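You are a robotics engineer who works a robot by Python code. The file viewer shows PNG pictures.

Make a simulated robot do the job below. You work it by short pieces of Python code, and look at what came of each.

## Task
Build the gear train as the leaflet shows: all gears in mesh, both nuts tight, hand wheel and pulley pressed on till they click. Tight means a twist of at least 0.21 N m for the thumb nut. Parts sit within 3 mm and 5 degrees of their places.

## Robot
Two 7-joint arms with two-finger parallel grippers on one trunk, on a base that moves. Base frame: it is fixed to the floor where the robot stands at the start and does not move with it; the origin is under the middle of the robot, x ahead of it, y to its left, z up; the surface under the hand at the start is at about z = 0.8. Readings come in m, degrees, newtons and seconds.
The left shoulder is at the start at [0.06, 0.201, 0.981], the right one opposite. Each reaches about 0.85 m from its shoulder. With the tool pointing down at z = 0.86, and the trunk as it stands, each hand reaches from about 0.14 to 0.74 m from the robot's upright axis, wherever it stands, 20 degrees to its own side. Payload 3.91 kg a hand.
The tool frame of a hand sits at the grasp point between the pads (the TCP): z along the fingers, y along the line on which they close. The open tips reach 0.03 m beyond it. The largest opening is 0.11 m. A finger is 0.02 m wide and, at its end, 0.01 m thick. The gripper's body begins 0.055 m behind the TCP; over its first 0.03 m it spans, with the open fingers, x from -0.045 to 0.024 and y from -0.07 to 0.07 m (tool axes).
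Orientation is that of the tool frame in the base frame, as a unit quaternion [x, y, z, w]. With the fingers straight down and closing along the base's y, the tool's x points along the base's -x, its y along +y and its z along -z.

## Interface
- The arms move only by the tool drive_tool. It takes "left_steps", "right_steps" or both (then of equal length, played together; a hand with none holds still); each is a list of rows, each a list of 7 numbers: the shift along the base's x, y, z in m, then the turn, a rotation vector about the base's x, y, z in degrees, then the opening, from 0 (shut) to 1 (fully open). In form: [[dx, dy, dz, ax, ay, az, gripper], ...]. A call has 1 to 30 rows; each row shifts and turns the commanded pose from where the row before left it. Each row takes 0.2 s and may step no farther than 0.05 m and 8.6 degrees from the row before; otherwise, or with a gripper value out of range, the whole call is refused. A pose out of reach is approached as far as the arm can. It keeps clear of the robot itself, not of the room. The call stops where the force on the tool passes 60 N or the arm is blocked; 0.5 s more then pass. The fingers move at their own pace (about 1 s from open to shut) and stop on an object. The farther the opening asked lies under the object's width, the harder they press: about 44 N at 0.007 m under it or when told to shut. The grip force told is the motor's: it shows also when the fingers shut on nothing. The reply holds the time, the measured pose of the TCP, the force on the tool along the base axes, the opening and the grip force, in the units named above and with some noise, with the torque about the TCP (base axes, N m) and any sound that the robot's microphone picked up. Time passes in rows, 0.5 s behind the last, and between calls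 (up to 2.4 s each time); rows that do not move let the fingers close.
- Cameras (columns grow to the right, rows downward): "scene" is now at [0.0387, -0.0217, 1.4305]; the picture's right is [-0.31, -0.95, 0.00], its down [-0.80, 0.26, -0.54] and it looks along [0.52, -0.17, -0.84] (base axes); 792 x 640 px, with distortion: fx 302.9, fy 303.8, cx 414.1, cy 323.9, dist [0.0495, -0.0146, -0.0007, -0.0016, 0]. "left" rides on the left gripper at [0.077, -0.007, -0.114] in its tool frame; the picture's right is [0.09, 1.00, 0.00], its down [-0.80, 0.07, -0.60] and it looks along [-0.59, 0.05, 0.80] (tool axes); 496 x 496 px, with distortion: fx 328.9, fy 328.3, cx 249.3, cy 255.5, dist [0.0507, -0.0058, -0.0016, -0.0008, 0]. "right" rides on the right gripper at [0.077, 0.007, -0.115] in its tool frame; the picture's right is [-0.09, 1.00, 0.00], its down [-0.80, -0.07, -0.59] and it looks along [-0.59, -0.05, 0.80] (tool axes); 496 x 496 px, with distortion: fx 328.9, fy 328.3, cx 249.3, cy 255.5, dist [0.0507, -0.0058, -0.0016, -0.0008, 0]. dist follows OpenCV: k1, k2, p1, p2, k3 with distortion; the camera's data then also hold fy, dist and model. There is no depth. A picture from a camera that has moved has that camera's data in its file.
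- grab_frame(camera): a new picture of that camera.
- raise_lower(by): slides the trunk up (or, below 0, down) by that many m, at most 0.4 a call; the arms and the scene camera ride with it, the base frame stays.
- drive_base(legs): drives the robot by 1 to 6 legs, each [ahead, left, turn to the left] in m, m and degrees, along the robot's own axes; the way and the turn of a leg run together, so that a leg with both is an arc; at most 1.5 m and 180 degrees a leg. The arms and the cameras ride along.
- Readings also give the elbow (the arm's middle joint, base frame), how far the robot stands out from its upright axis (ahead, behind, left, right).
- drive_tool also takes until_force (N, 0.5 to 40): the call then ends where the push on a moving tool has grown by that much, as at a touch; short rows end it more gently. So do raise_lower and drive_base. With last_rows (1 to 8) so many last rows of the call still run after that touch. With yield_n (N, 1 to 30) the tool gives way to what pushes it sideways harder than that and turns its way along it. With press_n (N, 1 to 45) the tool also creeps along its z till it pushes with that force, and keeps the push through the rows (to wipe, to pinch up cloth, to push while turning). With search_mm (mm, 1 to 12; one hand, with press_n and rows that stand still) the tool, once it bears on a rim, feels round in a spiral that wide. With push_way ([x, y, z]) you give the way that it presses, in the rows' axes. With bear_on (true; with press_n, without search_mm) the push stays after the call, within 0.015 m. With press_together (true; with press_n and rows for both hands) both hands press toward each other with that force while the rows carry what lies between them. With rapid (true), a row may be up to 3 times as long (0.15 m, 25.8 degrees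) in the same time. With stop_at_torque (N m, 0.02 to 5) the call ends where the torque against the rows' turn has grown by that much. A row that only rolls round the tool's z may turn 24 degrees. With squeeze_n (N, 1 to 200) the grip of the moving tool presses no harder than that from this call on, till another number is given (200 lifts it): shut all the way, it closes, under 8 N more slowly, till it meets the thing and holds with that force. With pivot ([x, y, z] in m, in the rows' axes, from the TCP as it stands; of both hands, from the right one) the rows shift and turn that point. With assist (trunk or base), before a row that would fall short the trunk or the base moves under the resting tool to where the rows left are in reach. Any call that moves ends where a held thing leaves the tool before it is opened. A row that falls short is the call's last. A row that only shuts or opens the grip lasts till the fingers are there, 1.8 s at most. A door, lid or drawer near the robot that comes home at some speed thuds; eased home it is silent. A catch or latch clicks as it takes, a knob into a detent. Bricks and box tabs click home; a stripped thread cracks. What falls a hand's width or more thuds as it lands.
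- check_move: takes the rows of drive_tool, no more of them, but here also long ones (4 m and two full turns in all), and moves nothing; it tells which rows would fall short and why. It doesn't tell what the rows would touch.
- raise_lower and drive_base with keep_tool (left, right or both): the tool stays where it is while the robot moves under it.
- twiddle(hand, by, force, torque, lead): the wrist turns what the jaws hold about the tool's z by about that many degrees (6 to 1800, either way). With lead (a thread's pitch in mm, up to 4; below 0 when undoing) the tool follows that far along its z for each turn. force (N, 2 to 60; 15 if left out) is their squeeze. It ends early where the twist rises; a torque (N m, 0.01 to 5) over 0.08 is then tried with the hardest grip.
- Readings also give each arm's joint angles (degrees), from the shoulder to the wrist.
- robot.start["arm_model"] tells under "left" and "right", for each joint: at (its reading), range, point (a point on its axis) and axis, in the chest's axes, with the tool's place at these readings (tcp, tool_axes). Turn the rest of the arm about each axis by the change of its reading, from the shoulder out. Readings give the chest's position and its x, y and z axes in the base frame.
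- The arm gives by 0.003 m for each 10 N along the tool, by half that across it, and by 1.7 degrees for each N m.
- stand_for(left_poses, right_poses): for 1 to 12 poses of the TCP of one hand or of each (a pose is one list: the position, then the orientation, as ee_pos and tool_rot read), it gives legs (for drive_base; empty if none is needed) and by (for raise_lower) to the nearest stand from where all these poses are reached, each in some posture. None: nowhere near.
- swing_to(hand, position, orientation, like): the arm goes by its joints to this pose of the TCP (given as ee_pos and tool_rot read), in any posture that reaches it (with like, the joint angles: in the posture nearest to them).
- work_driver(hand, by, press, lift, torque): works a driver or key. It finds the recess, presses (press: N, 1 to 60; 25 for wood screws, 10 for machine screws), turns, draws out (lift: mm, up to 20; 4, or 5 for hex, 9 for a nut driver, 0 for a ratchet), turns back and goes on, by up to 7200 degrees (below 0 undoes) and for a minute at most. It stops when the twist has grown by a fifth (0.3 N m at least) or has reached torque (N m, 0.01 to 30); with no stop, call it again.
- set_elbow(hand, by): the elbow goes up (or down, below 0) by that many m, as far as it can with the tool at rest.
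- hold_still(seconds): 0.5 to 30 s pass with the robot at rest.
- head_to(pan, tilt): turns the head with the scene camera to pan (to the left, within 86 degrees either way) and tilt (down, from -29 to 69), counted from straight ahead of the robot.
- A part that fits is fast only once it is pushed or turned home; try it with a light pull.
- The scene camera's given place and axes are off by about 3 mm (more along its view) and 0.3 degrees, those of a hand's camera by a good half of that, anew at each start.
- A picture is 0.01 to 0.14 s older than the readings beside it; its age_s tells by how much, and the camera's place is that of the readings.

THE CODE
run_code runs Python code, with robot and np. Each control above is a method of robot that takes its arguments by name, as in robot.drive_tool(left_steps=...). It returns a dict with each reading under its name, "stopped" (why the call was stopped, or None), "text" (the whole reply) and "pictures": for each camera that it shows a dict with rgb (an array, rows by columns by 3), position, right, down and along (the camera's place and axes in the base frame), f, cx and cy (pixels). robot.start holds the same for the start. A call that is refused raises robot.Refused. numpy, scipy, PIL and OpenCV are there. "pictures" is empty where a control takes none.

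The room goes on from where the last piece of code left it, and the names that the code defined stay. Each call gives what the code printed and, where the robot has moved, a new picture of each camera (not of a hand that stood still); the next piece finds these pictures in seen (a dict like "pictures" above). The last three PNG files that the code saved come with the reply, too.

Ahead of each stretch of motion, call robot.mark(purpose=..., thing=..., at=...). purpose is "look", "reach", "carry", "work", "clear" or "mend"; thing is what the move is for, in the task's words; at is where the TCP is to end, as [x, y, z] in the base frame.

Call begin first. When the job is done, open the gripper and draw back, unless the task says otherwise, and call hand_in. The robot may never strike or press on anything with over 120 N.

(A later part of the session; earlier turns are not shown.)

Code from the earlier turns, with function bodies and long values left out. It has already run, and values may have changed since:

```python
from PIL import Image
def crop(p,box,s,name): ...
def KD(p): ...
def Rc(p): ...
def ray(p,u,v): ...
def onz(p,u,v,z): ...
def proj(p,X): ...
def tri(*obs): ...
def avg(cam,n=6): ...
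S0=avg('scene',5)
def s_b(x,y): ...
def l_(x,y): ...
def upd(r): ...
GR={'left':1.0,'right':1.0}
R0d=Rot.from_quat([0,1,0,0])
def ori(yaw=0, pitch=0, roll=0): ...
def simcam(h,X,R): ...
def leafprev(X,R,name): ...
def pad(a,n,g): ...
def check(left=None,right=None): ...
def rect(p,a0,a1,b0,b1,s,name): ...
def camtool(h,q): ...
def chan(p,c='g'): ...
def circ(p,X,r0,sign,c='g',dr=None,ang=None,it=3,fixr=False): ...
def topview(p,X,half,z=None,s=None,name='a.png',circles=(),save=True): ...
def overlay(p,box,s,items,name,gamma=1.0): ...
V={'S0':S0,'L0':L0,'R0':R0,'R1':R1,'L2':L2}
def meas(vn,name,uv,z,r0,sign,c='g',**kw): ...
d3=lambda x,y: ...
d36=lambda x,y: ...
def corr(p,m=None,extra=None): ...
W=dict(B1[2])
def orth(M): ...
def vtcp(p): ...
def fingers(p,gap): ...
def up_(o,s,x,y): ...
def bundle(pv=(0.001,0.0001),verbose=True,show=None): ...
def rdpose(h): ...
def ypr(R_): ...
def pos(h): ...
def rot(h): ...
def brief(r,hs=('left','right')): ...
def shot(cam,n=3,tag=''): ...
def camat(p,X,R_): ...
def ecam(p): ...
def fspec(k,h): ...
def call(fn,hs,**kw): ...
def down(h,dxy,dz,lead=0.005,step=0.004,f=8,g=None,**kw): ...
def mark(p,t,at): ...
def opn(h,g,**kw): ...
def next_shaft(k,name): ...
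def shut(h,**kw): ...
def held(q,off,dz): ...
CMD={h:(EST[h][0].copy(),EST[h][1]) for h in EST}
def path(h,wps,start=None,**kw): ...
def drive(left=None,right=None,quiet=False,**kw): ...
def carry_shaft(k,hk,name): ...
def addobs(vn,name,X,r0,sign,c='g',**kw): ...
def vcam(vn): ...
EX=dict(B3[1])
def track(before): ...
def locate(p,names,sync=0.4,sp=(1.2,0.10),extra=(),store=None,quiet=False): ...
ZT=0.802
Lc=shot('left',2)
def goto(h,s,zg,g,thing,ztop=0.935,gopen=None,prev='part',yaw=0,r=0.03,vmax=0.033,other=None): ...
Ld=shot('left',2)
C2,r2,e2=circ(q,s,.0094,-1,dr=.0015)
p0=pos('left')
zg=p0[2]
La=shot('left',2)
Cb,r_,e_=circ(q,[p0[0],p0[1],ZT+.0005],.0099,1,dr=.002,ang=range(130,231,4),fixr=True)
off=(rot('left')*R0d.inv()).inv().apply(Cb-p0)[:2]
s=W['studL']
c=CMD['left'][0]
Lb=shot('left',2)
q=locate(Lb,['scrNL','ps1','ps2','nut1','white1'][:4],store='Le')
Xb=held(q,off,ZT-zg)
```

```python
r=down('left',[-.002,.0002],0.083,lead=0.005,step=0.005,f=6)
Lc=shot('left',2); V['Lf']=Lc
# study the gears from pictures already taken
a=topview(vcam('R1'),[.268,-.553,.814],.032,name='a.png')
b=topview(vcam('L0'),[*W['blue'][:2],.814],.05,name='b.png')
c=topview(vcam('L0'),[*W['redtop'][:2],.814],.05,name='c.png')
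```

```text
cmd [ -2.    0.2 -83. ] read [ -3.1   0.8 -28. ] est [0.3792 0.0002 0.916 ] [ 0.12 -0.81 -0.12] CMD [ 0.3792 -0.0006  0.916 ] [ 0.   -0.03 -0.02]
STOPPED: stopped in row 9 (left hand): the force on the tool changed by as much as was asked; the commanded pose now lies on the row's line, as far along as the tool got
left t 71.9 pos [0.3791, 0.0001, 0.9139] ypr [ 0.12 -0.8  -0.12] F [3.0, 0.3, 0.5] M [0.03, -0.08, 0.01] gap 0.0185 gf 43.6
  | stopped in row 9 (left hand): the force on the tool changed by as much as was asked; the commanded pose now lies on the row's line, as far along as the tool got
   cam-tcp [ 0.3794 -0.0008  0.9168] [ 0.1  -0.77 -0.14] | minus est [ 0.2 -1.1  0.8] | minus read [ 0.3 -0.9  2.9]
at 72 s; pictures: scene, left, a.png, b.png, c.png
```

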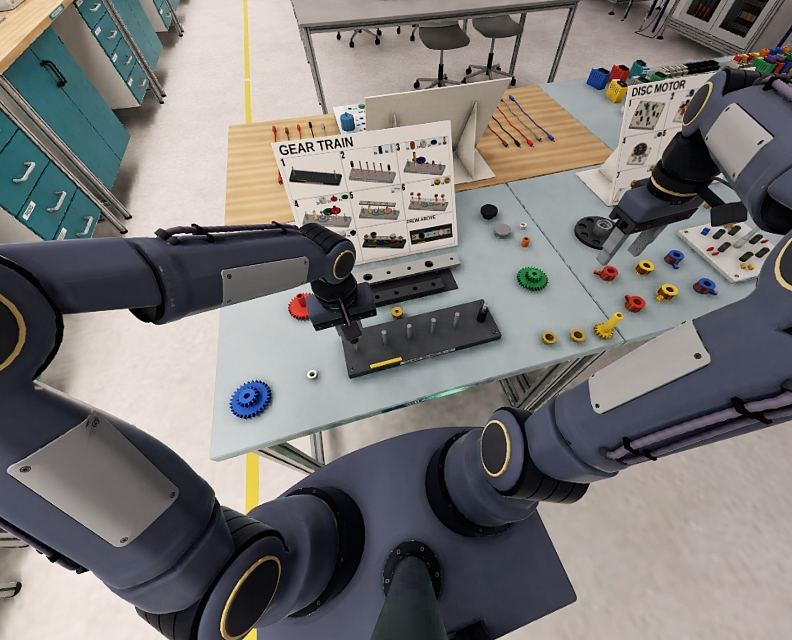

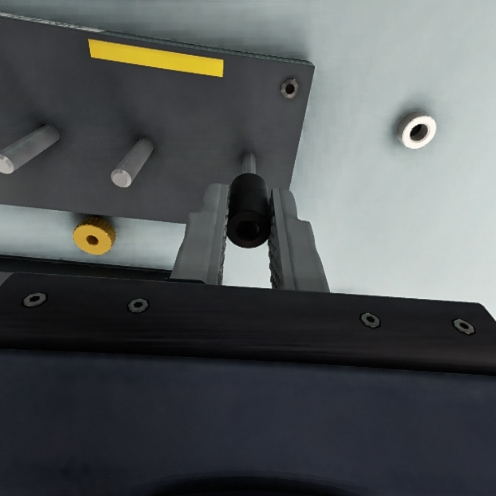

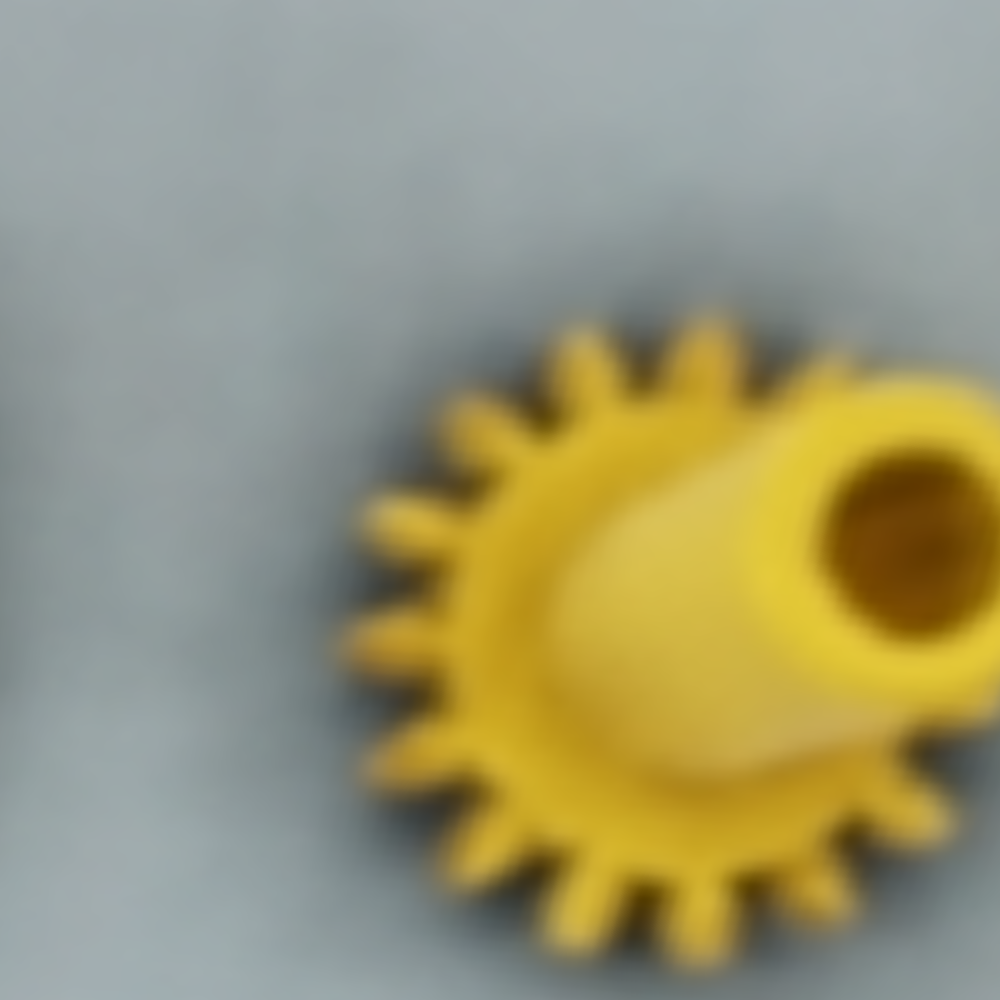

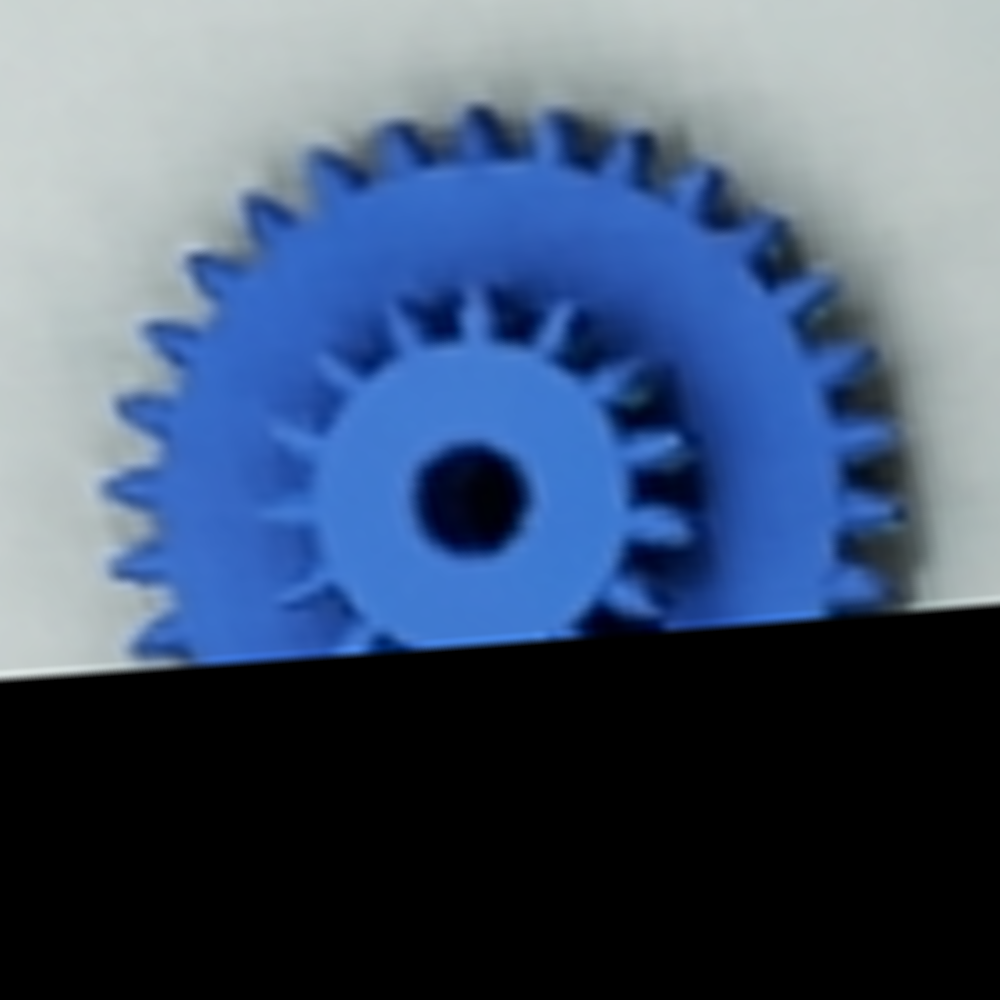

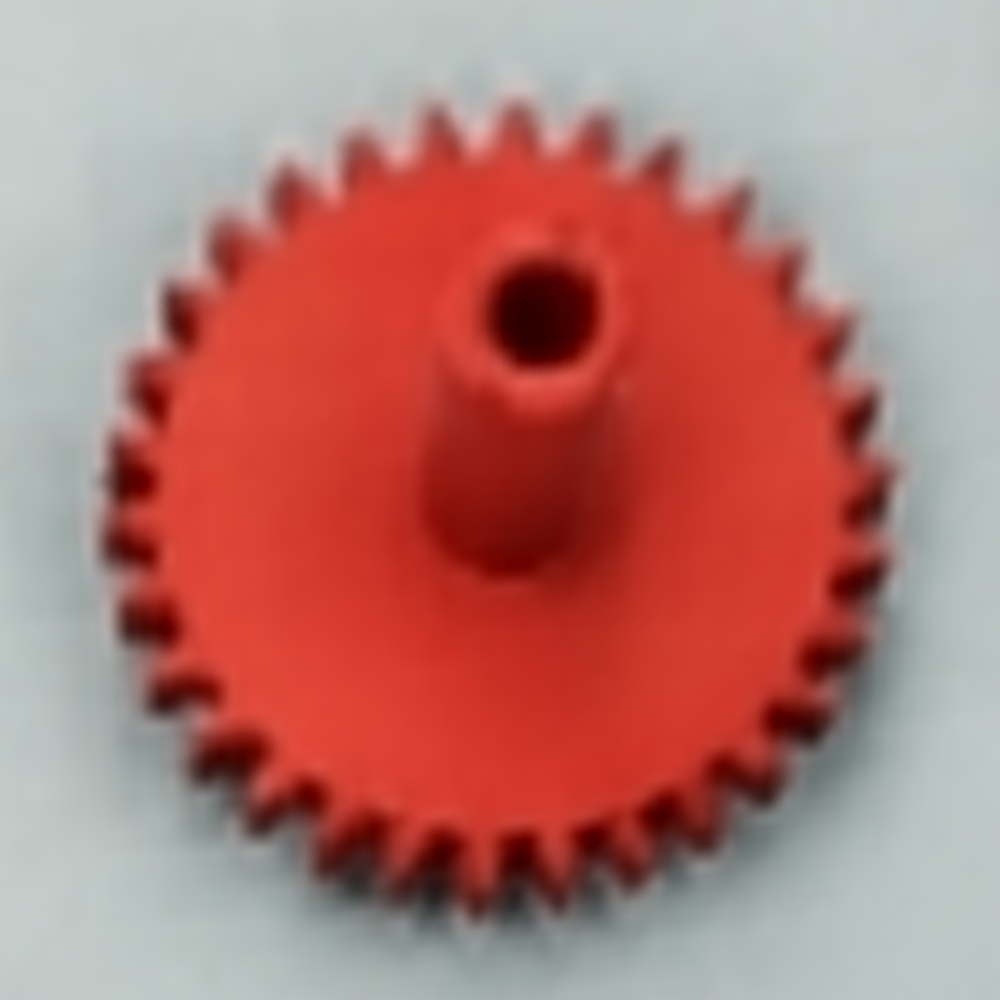

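```python
q=locate(Lc,['scrNL','nut1'],sync=0.0); print((W['studL']-held(q,off,ZT-zg))*1000)
r=down('left',[.0008,0],0.055,lead=0.004,step=0.005,f=8)
```

```text
scrNL r2.53 f0.05 [0.02 0.02] | nut1 r14.02 f0.15 [-0.07 -0.03]
    pose corr [-0.22 -0.73  0.39 -0.01  0.   -0.03] -> [ 0.379  -0.0005  0.9164] [ 0.09 -0.81 -0.13]
[ 0.7287  0.065  18.5224]
   cmd [  0.8   0.  -55. ] read [  0.2  -1.6 -46.6] est [ 0.379  -0.0016  0.8696] [-0.01 -0.23 -0.01] CMD [ 0.38   -0.0006  0.8696] [ 0.   -0.03 -0.02]
STOPPED: stopped in row 13 (left hand): the force on the tool changed by as much as was asked; the commanded pose now lies on the row's line, as far along as the tool got
left t 75.2 pos [0.3793, -0.0015, 0.8673] ypr [ 0.   -0.23  0.  ] F [2.9, -0.8, 0.2] M [-0.06, -0.04, 0.0] gap 0.0185 gf 44.0
  | stopped in row 13 (left hand): the force on the tool changed by as much as was asked; the commanded pose now lies on the row's line, as far along as the tool got
at 75 s; pictures: scene, left
```

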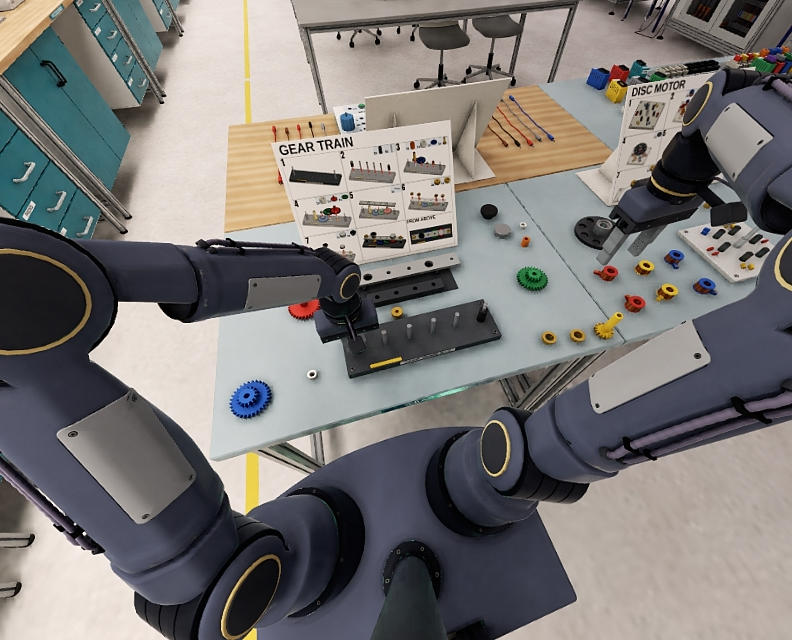

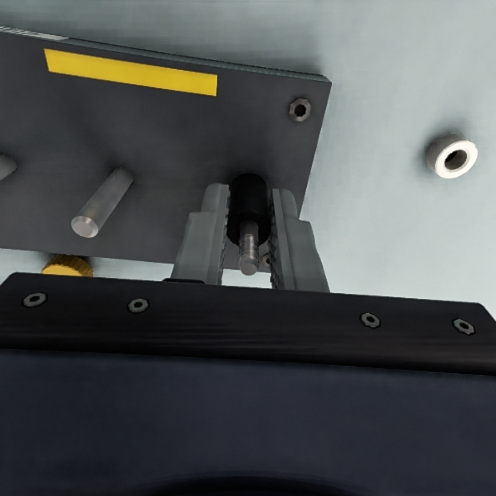

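```python
S2=shot('scene',4); qs=corr(S2,None,EX['S0']); qS0=vcam('S0')
sb=lambda x,y:up_((470,170),5,x,y)
print('white2',onz(qS0,*sb(266,273),.8149), tri((qS0,*sb(266,273)),(vcam('R0'),*d3(160,784))))
print('orange',tri((qS0,*sb(284,343)),(vcam('R0'),*d3(148,692))))
print('pin top',tri((qS0,*sb(743,727)),(vcam('R1'),*d36(208,236))))
print('bush1',tri((qS0,*sb(397,836)),(vcam('R1'),*d36(796,244))));print('bush2',tri((qS0,*sb(540,825)),(vcam('R1'),*d36(535,203))))
for z in(.82,.825,.83,.835): print(z,'wheel',onz(qS0,*sb(97,203),z),'pulley',onz(qS0,*sb(163,298),z))
for z in (.80,.83,.86): print('chest front',z,[onz(qS0,u,v,z) for u,v in[(340,459),(400,435),(460,427)]])
print('table edge',[onz(qS0,u,v,.802) for u,v in[(211,457),(380,410),(536,365)]])
crop(S0,(200,380,620,640),3,'a.png')
crop(S2,(470,195,540,255),14,'b.png')
qd=lambda yaw:list(map(float,ori(yaw).as_quat()))
LP=[[.733,.143,.84]+qd(0),[.733,.143,.9]+qd(0),[.345,.232,.845]+qd(0),[.358,.105,.835]+qd(0),[.373,-.2345,.9]+qd(0),[.38,0,.9]+qd(0),[.579,-.157,.85]+qd(0)]
RP=[[.73,-.485,.845]+qd(0),[.73,-.485,.90]+qd(0),[.66,-.565,.835]+qd(0),[.26,-.566,.88]+qd(0),[.285,-.435,.835]+qd(0),[.378,-.066,.97]+qd(0),[.378,-.066,.89]+qd(0)]
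print(robot.stand_for(left_poses=LP,right_poses=RP))
```

```text
white2 [ 0.6488 -0.5673  0.8149] (array([ 0.6426, -0.5613,  0.821 ]), [0.00046014701440447994, 0.00046014701440442866])
orange (array([ 0.5733, -0.5298,  0.8351]), [0.0007945679696962296, 0.000794567969696402])
pin top (array([ 0.2588, -0.564 ,  0.8769]), [2.408860771137488e-05, 2.408860771139598e-05])
bush1 (array([ 0.2785, -0.4312,  0.82  ]), [0.00011022709901130103, 0.00011022709901128211])
bush2 (array([ 0.2637, -0.496 ,  0.8207]), [0.00022782101833235867, 0.00022782101833249257])
0.82 wheel [ 0.7343 -0.495   0.82  ] pulley [ 0.6434 -0.4949  0.82  ]
0.825 wheel [ 0.7286 -0.4911  0.825 ] pulley [ 0.6385 -0.4911  0.825 ]
0.83 wheel [ 0.7229 -0.4873  0.83  ] pulley [ 0.6336 -0.4872  0.83  ]
0.835 wheel [ 0.7172 -0.4834  0.835 ] pulley [ 0.6286 -0.4834  0.835 ]
chest front 0.8 [array([0.1735, 0.0802, 0.8   ]), array([ 0.1795, -0.0409,  0.8   ]), array([ 0.1569, -0.161 ,  0.8   ])]
chest front 0.83 [array([0.1671, 0.0752, 0.83  ]), array([ 0.1728, -0.0401,  0.83  ]), array([ 0.1513, -0.1545,  0.83  ])]
chest front 0.86 [array([0.1607, 0.0703, 0.86  ]), array([ 0.1661, -0.0393,  0.86  ]), array([ 0.1456, -0.148 ,  0.86  ])]
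table edge [array([0.254 , 0.3083, 0.802 ]), array([ 0.2395, -0.0152,  0.802 ]), array([ 0.2303, -0.3763,  0.802 ])]
{'stopped': None, 'text': 'legs: [[0.15, -0.075, 0.0]]\nby: -0.1', 'legs': [[0.15, -0.075, 0.0]], 'by': -0.1, 'pictures': {}}
at 75 s; pictures: scene, a.png, b.png
```

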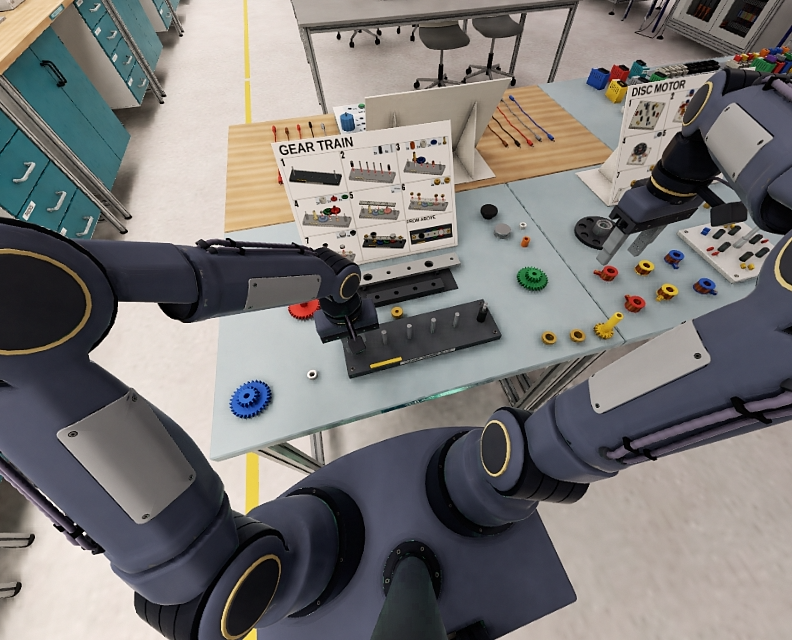

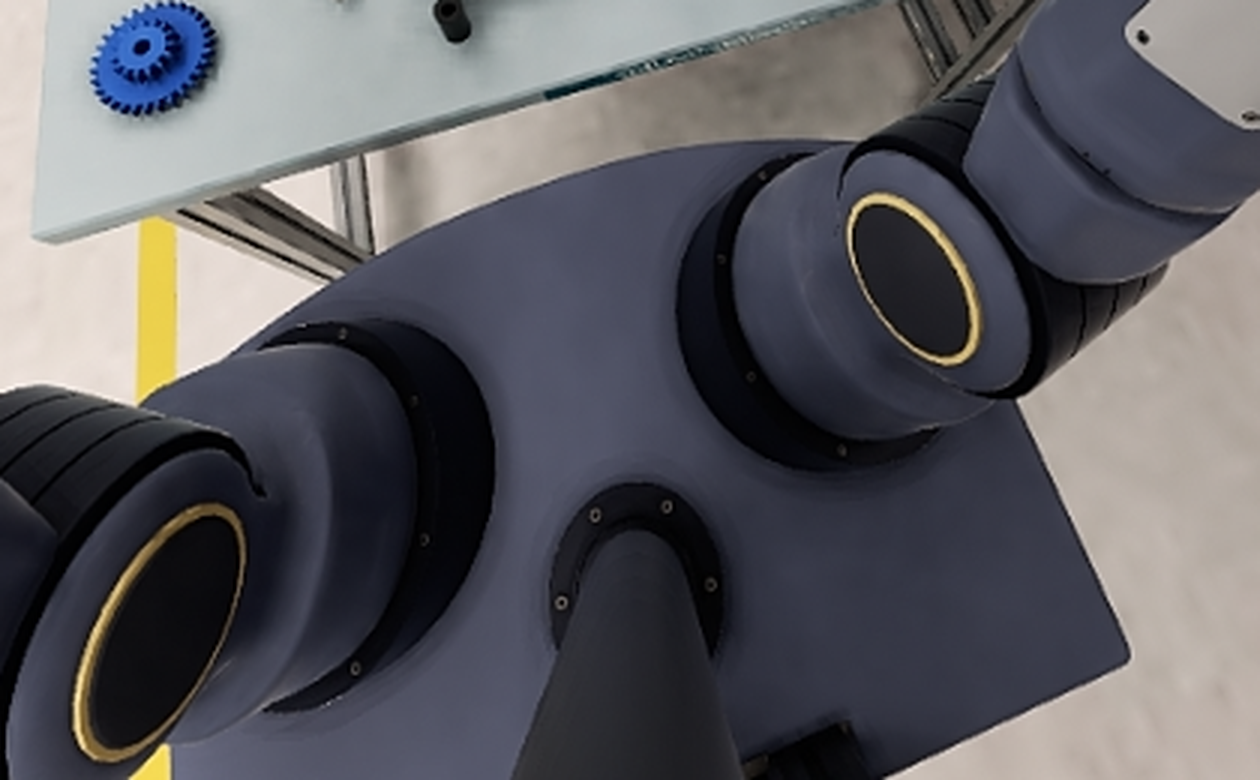

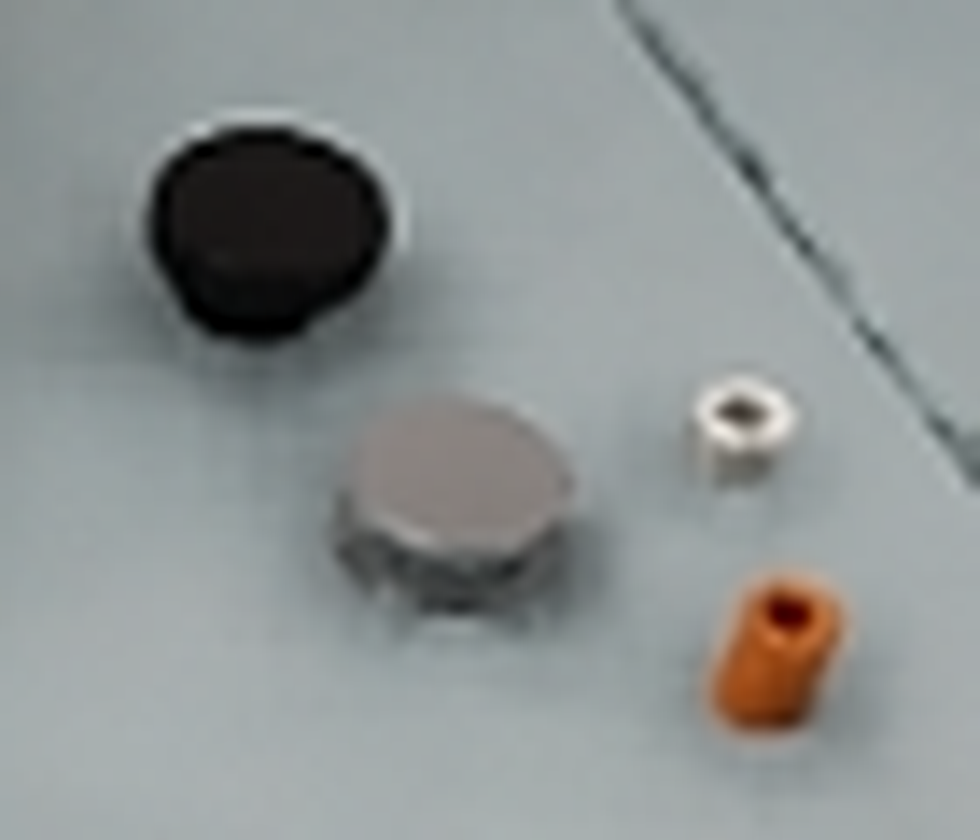

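```python
def reach(h,X,R_,via=None):
    c=CMD[h]; rows=[]; last=c
    for Y,Q in ([(np.array(via[0]),via[1])] if via else [])+[(np.array([X[0],X[1],0.95]),R_),(np.array(X),R_)]:
        rows.append([float(x) for x in np.r_[Y-last[0],np.degrees((Q*last[1].inv()).as_rotvec()),GR[h]]]); last=(Y,Q)
    return robot.check_move(**{h+'_steps':rows})['text']
for t in (0,5,10,15): print('nut2',t,reach('left',[.733,.143,.836],ori(-5,t)))
for t in (10,15,20,25): print('white2',t,reach('right',[.645,-.565,.836],ori(-30,t)))
for t in (20,25,30,35): print('wheel',t,reach('right',[.715,-.483,.84],ori(-23,t)))
for t in (0,5,10): print('pulley',t,reach('right',[.638,-.491,.836],ori(-23,t)))
print('orange',reach('right',[.58,-.535,.84],ori(0,0)))
print('pin',reach('right',[.378,-.066,.89],ori(0,0)))
```

```text
nut2 0 left hand would fall short: row 1, 2 (row 1: joint 4 at its end (1 is at the shoulder); short by 0.049 m and 1.0 degrees; no clear posture reaches the last pose from here; it does with the base 0.1 m ahead and 0.0 to the left; it does with the tool turned by [-3.0, -30.0, 0.0] degrees about the base axes; with assist the robot looks for a place from which the rows are in reach)
nut2 5 left hand would fall short: row 1, 2 (row 1: joint 4 at its end (1 is at the shoulder); short by 0.031 m and 0.0 degrees; no clear posture reaches the last pose from here; it does with the base 0.1 m ahead and 0.0 to the left; it does with the tool turned by [19.0, -23.0, 2.0] degrees about the base axes; with assist the robot looks for a place from which the rows are in reach)
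nut2 10 left hand would fall short: row 1 (row 1: joint 4 at its end (1 is at the shoulder); short by 0.011 m and 0.0 degrees; another posture of the arm reaches the last pose; with assist the robot looks for a place from which the rows are in reach)
nut2 15 every row is in reach
white2 10 right hand would fall short: row 1, 2 (row 1: joint 4 at its end (1 is at the shoulder); short by 0.033 m and 3.0 degrees; the last pose is in reach with the trunk moved by 0.05 m; with assist the robot looks for a place from which the rows are in reach)
white2 15 right hand would fall short: row 1 (row 1: joint 4 at its end (1 is at the shoulder); short by 0.008 m and 1.0 degrees; another posture of the arm reaches the last pose; with assist the robot looks for a place from which the rows are in reach)
white2 20 every row is in reach
white2 25 every row is in reach
wheel 20 right hand would fall short: row 1 (row 1: joint 4 at its end (1 is at the shoulder); short by 0.017 m and 1.0 degrees; another posture of the arm reaches the last pose; with assist the robot looks for a place from which the rows are in reach)
wheel 25 every row is in reach
wheel 30 every row is in reach
wheel 35 every row is in reach
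pulley 0 right hand would fall short: row 1, 2 (row 1: joint 4 at its end (1 is at the shoulder); short by 0.023 m and 1.0 degrees; another posture of the arm reaches the last pose; with assist the robot looks for a place from which the rows are in reach)
pulley 5 every row is in reach
pulley 10 every row is in reach
orange every row is in reach
pin right hand would fall short: row 1, 2 (row 1: the arm would meet the other arm; short by 0.031 m and 0.0 degrees; the last pose is in reach with the trunk moved by -0.25 m; with assist the robot looks for a place from which the rows are in reach)
at 75 s; pictures: scene
```

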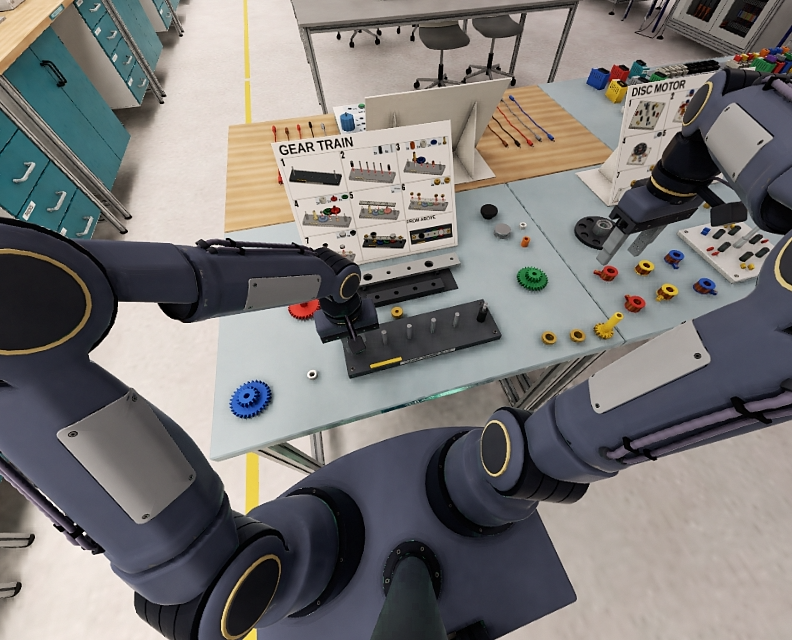

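```python
s=W['white1']; r=goto('left',s,0.8358,0.32,'white spacer',ztop=0.935,gopen=0.3,prev='second black sleeve',vmax=0.028)
Ld=shot('left',2); q=ecam(Ld)
C2,r2,e2=circ(q,s,.0098,-1,dr=.0015); print(C2,r2,e2,(C2-pos('left'))*1000)
overlay(q,(170,130,330,290),6,[(s,.01),(s,.0055),([s[0],s[1],ZT],.01)],'a.png',1.0)
```

```text
cmd [-21.8 105.7 -33.8] read [-21.  106.6 -34.4] est [0.3565 0.1063 0.8351] [ 0.11  0.11 -0.  ] CMD [0.3582 0.1051 0.8358] [-0.  0.  0.]
left t 78.6 pos [0.357, 0.1059, 0.833] ypr [0.11 0.11 0.  ] F [-0.3, 0.2, -0.4] M [-0.02, 0.0, 0.0] gap 0.0346 gf 0.0
   cam-tcp [0.3568 0.1053 0.8342] [0.11 0.22 0.02] | minus est [ 0.2 -1.  -0.9] | minus read [-0.2 -0.6  1.2]
[0.3586 0.1043 0.8149] 0.010227307342126471 0.2471544568134095 [  2.0182  -1.9786 -20.2634]
at 79 s; pictures: scene, left, a.png
```

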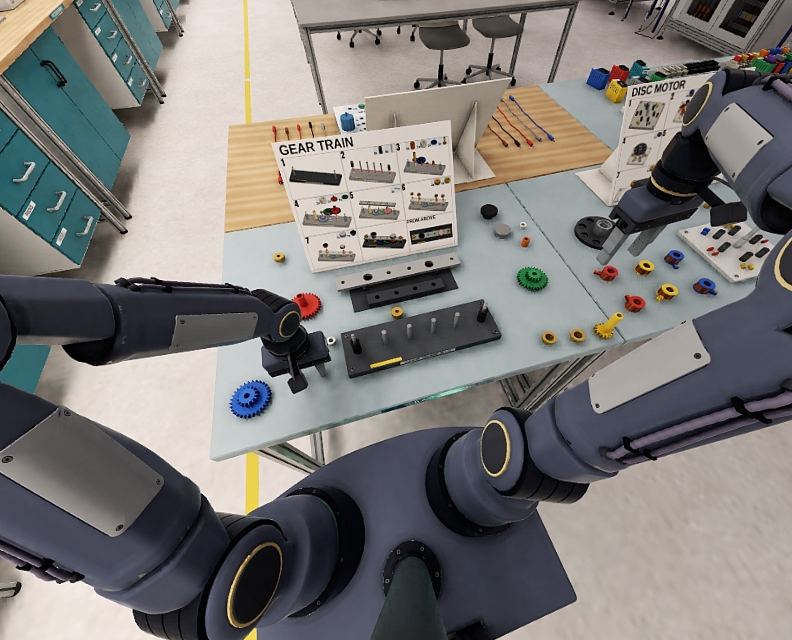

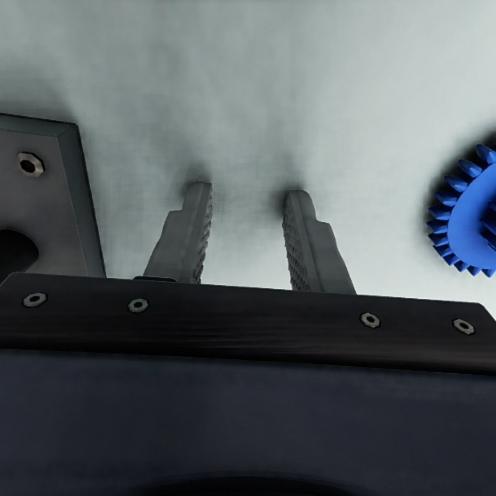

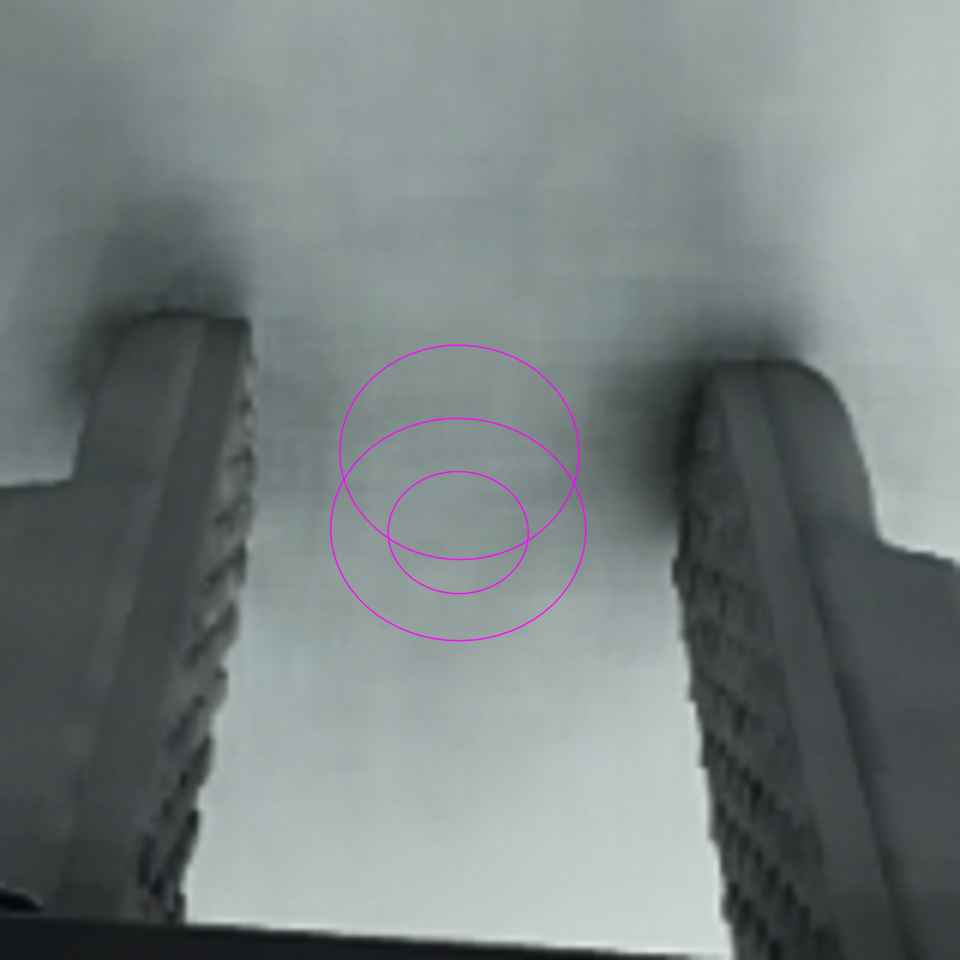

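```python
S3=shot('scene',5); qs=corr(S3,None,EX['S0'])
crop(S3,(290,290,390,390),10,'a.png')
X=onz(qs,331,341,.8149); print(X, circ(qs,X,.0098,-1), circ(qs,X,.005,1))
print('earlier',circ(corr(S2,None,EX['S0']),W['white1'],.0098,-1))
a=np.abs(S3['rgb'].astype(int)-S2['rgb'].astype(int)).max(2).clip(0,80)*3
Image.fromarray(a.astype(np.uint8)).crop((200,180,660,440)).resize((1380,780)).save('b.png')
print(r['text'])
```

```text
[0.4255 0.0519 0.8149] (array([0.4286, 0.0525, 0.8149]), np.float64(0.00958821636953735), 0.43993130483546805) (array([0.4289, 0.0526, 0.8149]), np.float64(0.00504613172693379), 0.1991040013069166)
earlier (array([0.3582, 0.1053, 0.8149]), np.float64(0.009639254394176025), 0.22126248192204384)
time: 78.6
left_ee_pos: [0.357, 0.1059, 0.833]
left_tool_rot: [-0.001, 1.0, 0.0, -0.001]
left_force: [-0.3, 0.2, -0.4]
left_moment: [-0.02, 0.0, 0.0]
left_finger_gap: 0.0346
left_grip_force: 0.0
left_joint angles: [-22.8, 29.2, -3.1, 121.9, -27.7, 39.6, 43.3]
left_elbow: [0.2124, 0.2417, 1.2779]
right_ee_pos: [0.3084, -0.5006, 1.051]
right_tool_rot: [-0.002, 1.0, -0.002, 0.001]
right_force: [-0.6, 0.6, 0.0]
right_moment: [0.01, 0.01, 0.04]
right_finger_gap: 0.0553
right_grip_force: 0.1
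right_joint angles: [20.4, -0.6, -16.1, 86.2, -16.5, 82.1, -36.2]
right_elbow: [0.0574, -0.3151, 1.2957]
left joints allow a turn about the tool's z of: [250.0, -210.0]
trunk travel left (down, up): [-0.424, 0.166]
robot x, y, heading: [0.0012, 0.0001, 0.1]
stands out: [0.415, 0.287, 0.309, 0.556]
chest position: [0.0015, -0.0006, 0.9793]
chest axes: [[1.0, 0.0, -0.0013], [0.0, 1.0, 0.0008], [0.0013, -0.0008, 1.0]]
head pan, tilt: [-17.9, 57.0]
at 79 s; pictures: a.png, b.png
```

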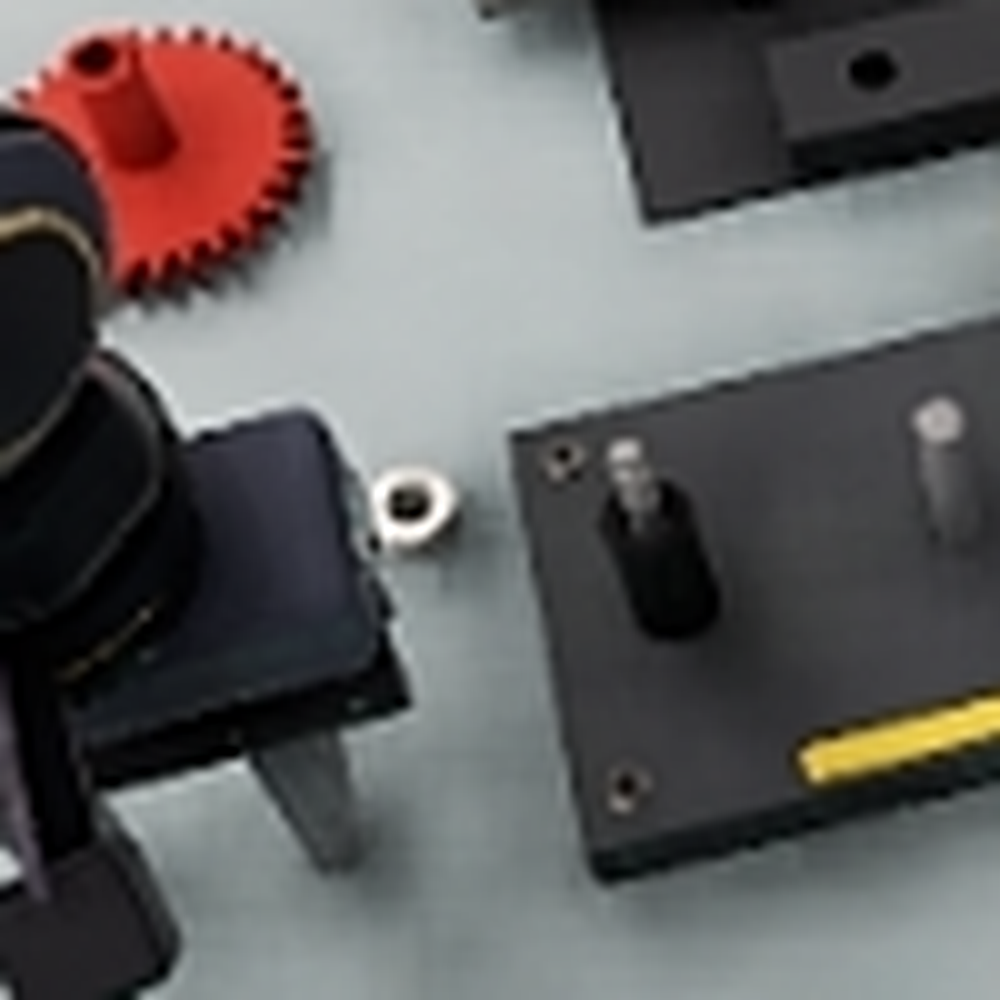

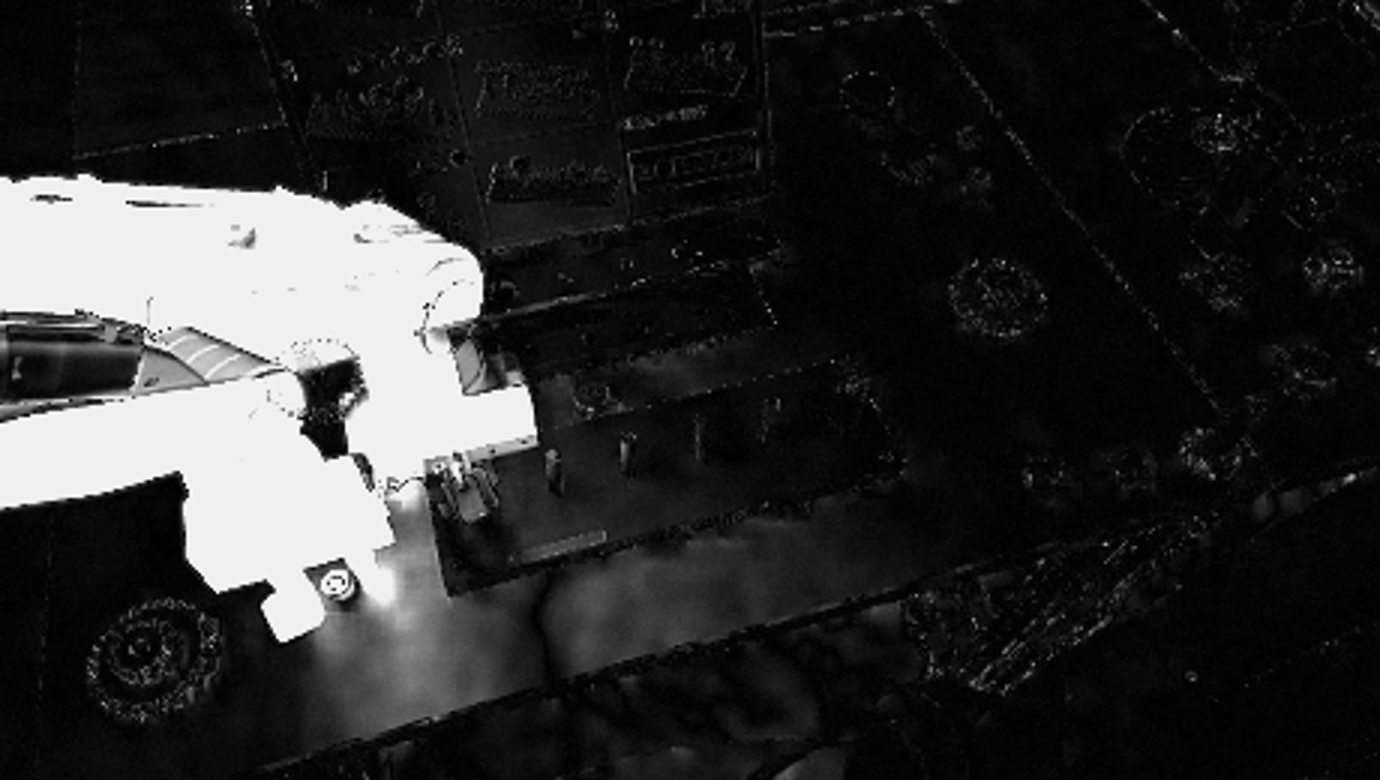

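```python
s=W['white1']=np.array([.4288,.0526,.8149]); c=CMD['left'][0]
mark('mend','white spacer',[s[0],s[1],.836])
rows=path('left',[([c[0]+.005,c[1]-.004,0.868],ori(8)),([s[0],s[1],0.872],ori(65))],r=0.02,vmax=0.025)
check(rows); r=drive(rows)
Ld=shot('left',2); q=locate(Ld,['scrFL'],store='Lg')
C2,r2,e2=circ(q,s,.0098,-1,dr=.003); print(C2,r2,e2,(C2-pos('left'))*1000)
overlay(q,(130,90,370,290),4.5,[(C2,.01),(C2,.0055),([C2[0],C2[1],ZT],.01)],'a.png',1.0)
```

```text
11 rows: every row is in reach
   cmd [ 70.6 -52.5  36.2] read [ 70.8 -52.5  35.3] est [0.4273 0.0539 0.8704] [65.25 -0.38  0.17] CMD [0.4288 0.0526 0.872 ] [65.  0.  0.]
left t 81.0 pos [0.4278, 0.0534, 0.8683] ypr [65.25 -0.38  0.17] F [0.1, 0.4, 0.3] M [0.0, 0.0, -0.03] gap 0.0346 gf 0.0
   cam-tcp [0.428  0.052  0.8704] [65.09 -0.41  0.26] | minus est [ 0.6 -1.8 -0. ] | minus read [ 0.2 -1.4  2.1]
     scrFL r2.53 f0.04 [-0.01 -0.01]
    pose corr [ 0.22 -0.56 -0.09 -0.   -0.    0.  ] -> [0.4275 0.0533 0.8703] [65.25 -0.38  0.16]
[0.4328 0.0492 0.8149] 0.009836912616226134 0.223943022976563 [  5.2659  -4.1067 -55.4126]
at 81 s; pictures: scene, left, a.png
```

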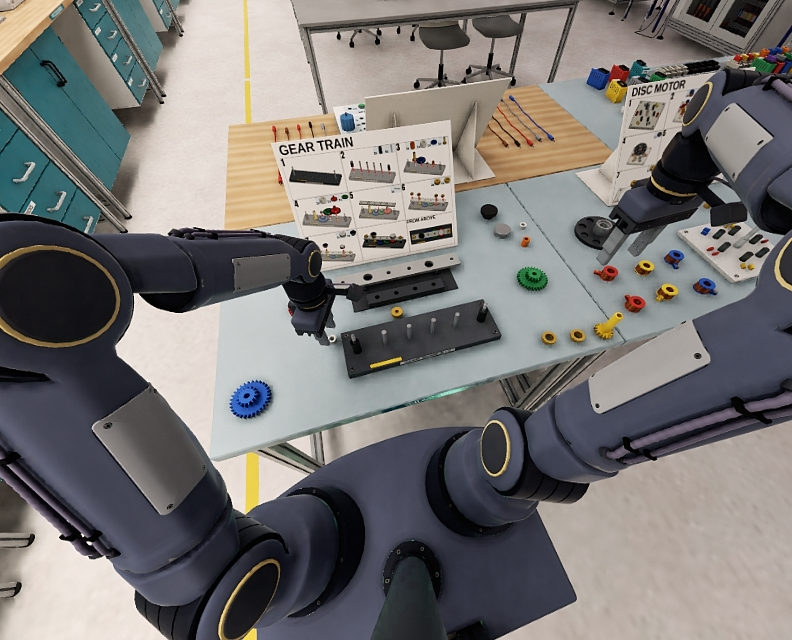

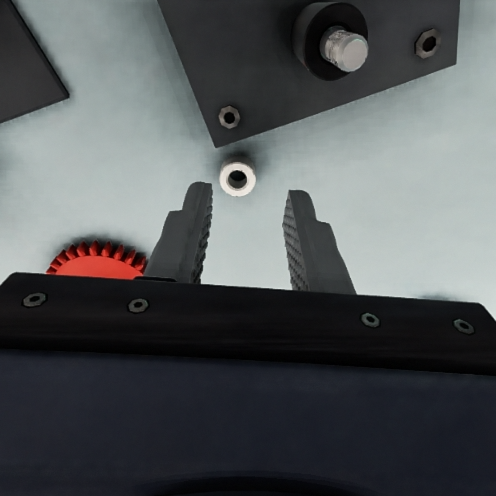

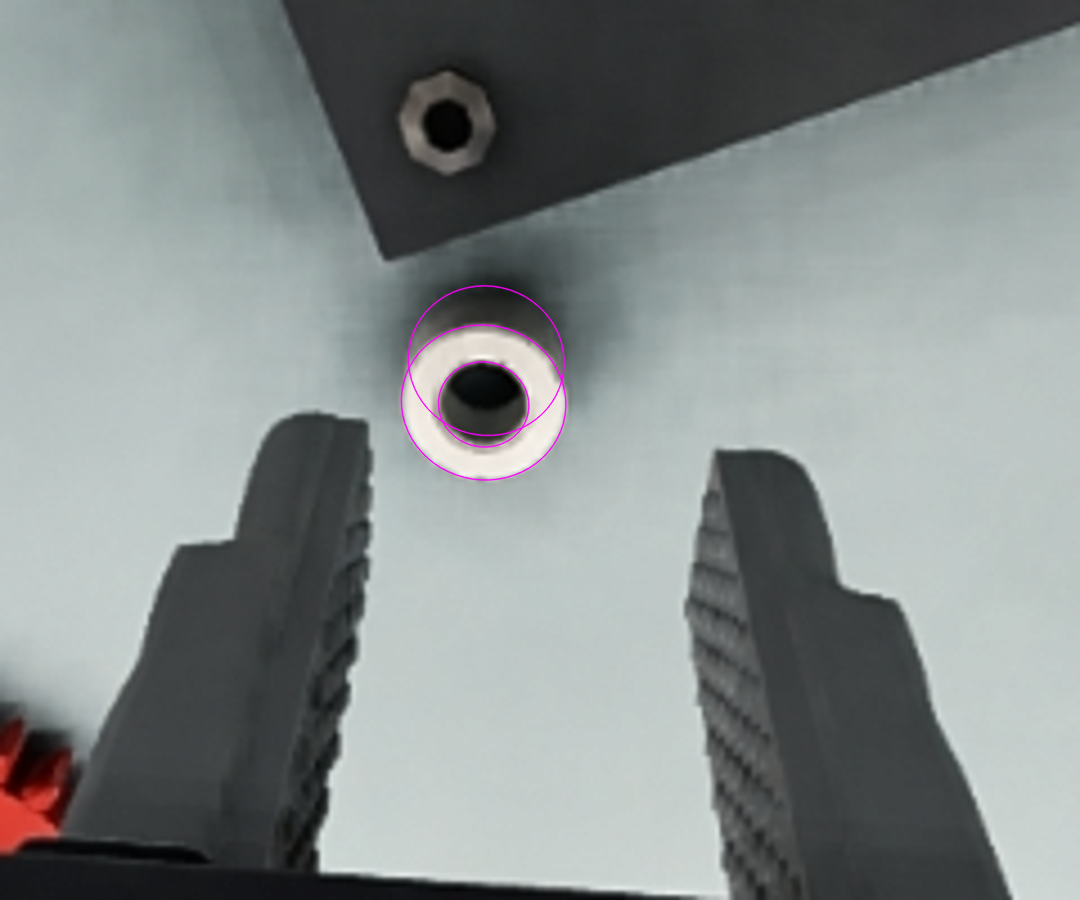

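```python
s=W['white1']=C2.copy(); d=s-pos('left')
mark('reach','white spacer',[s[0],s[1],.836]); c=CMD['left'][0]
r=drive(path('left',[([c[0]+d[0],c[1]+d[1],0.857],ori(65)),([c[0]+d[0],c[1]+d[1],0.8365],ori(65))],r=0.008,vmax=0.012))
Ld=shot('left',2); q=locate(Ld,['scrFL'],store='Lh')
C2,r2,e2=circ(q,s,.0098,-1,dr=.003); print(C2,r2,e2,(C2-pos('left'))*1000)
```

```text
cmd [  5.3  -4.1 -34.8] read [  6.2  -4.8 -33.1] est [0.4337 0.0487 0.8372] [65.25 -0.38  0.16] CMD [0.4336 0.0488 0.8365] [65.  0.  0.]
left t 82.5 pos [0.434, 0.0486, 0.8352] ypr [65.25 -0.38  0.17] F [0.0, -0.6, -0.3] M [-0.01, 0.0, -0.01] gap 0.0346 gf 0.0
   cam-tcp [0.4328 0.049  0.8356] [65.1  -0.39  0.15] | minus est [-0.8  0.3 -1.6] | minus read [-1.2  0.4  0.4]
     scrFL r2.56 f0.06 [0.02 0.  ]
    pose corr [-0.63  0.34  0.03  0.    0.   -0.  ] -> [0.433  0.0491 0.8373] [65.25 -0.38  0.17]
[0.4331 0.0495 0.8149] 0.00961515726293757 0.25239980073249485 [  0.0318   0.405  -22.3676]
at 83 s; pictures: scene, left
```

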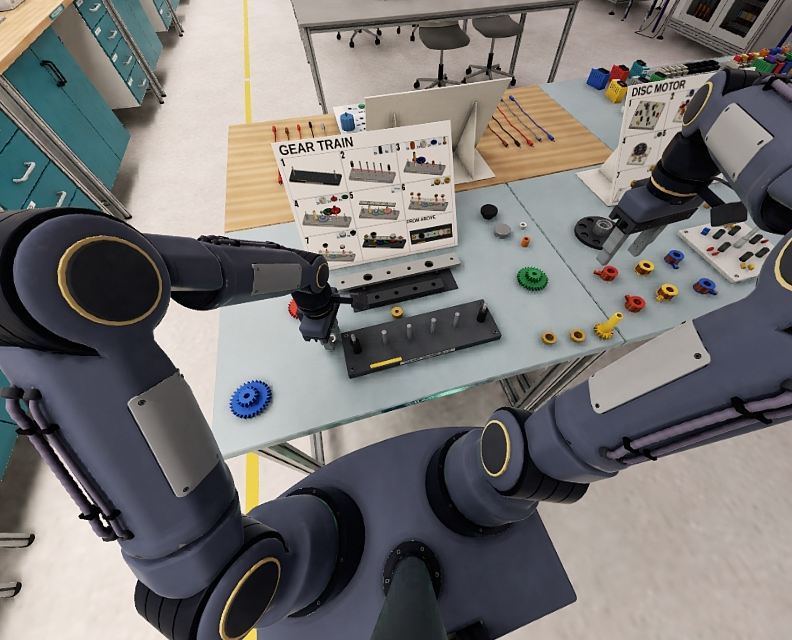

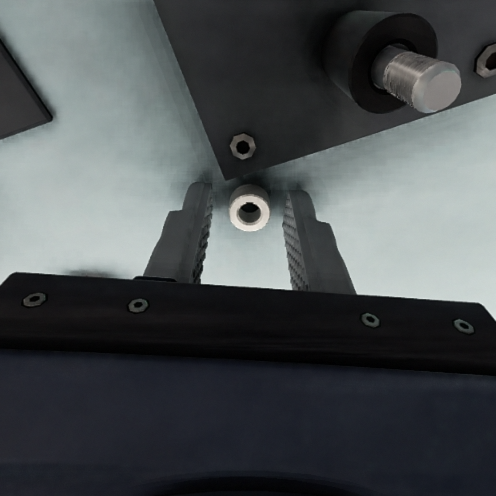

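```python
shut('left'); p0=pos('left'); zg=p0[2]
def inhand(h,X): return (rot(h)*R0d.inv()).inv().apply(np.array(X)-pos(h))
La=shot('left',2); q=ecam(La); C2,r2,e2=circ(q,[p0[0],p0[1],.8149],.0054,1,dr=.0015); o3=inhand('left',C2); print(o3*1000,r2,e2); off=o3[:2]
s=W['ps3']; mark('carry','white spacer',[s[0],s[1],.857]); c=CMD['left'][0]
r=drive(path('left',[([c[0],c[1],0.935],ori(60)),([s[0]-off[0],s[1],0.945],ori(3)),([s[0]-off[0],s[1],0.916],ori(0))],r=0.03,vmax=0.03))
Lb=shot('left',2); W['ps4']=np.array([*W['hole4'][:2],.8727]); q=locate(Lb,['scrFR','scrNR','ps2','ps4','nut1'],store='Li')
C2,r2,e2=circ(q,held(q,off,o3[2]),.0054,1,dr=.0012); print(inhand('left',C2)*1000,r2,e2)
Xb=held(q,off,ZT-zg)
overlay(q,(170,90,330,260),6,[([*W['hole3']],.005),(held(q,off,o3[2]),.0098),(Xb,.0098),(s,.0036)],'a.png',0.8); print(off,(s-Xb)*1000,(W['hole3']-Xb)*1000)
```

```text
left t 83.5 pos [0.4342, 0.05, 0.8346] ypr [65.09 -0.38  0.17] F [0.4, -0.04, -0.08] M [-0.01, 0.02, 0.01] gap 0.0183 gf 44.0
   cam-tcp [0.4335 0.0488 0.8365] [65.05 -0.28  0.27] | minus est [ 0.2 -1.7 -0.2] | minus read [-0.7 -1.2  1.9]
[ -0.027   -0.4306 -21.7672] 0.005941343494092914 0.20959549898511956
   cmd [ -59.1 -227.6   79.2] read [ -61.5 -228.7   80. ] est [ 0.3721 -0.1782  0.9167] [-0.11  0.12  0.23] CMD [ 0.3743 -0.1787  0.916 ] [0. 0. 0.]
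left t 86.9 pos [0.3727, -0.1787, 0.9146] ypr [-0.11  0.11  0.23] F [-0.3, -0.5, -0.2] M [-0.04, -0.02, 0.02] gap 0.0183 gf 44.3
   cam-tcp [ 0.3725 -0.1784  0.9149] [-0.05  0.14  0.2 ] | minus est [ 0.4 -0.2 -1.8] | minus read [-0.2  0.3  0.3]
    rejected ps4 4.96 0.07
     scrFR r2.43 f0.09 [0.07 0.16] | ps2 r3.88 f0.24 [-0.1  -0.25] | nut1 r13.96 f0.14 [0.05 0.14]
    pose corr [ 0.52 -0.26 -1.52 -0.01 -0.06  0.12] -> [ 0.3726 -0.1785  0.9152] [0.01 0.05 0.22]
[ -0.0896  -0.2985 -21.7678] 0.006006017974778594 0.2067090683107422
[-0.     -0.0004] [ 1.6532  0.0736 -7.8371] [  2.176    0.3482 -58.3821]
at 87 s; pictures: scene, left, a.png
```

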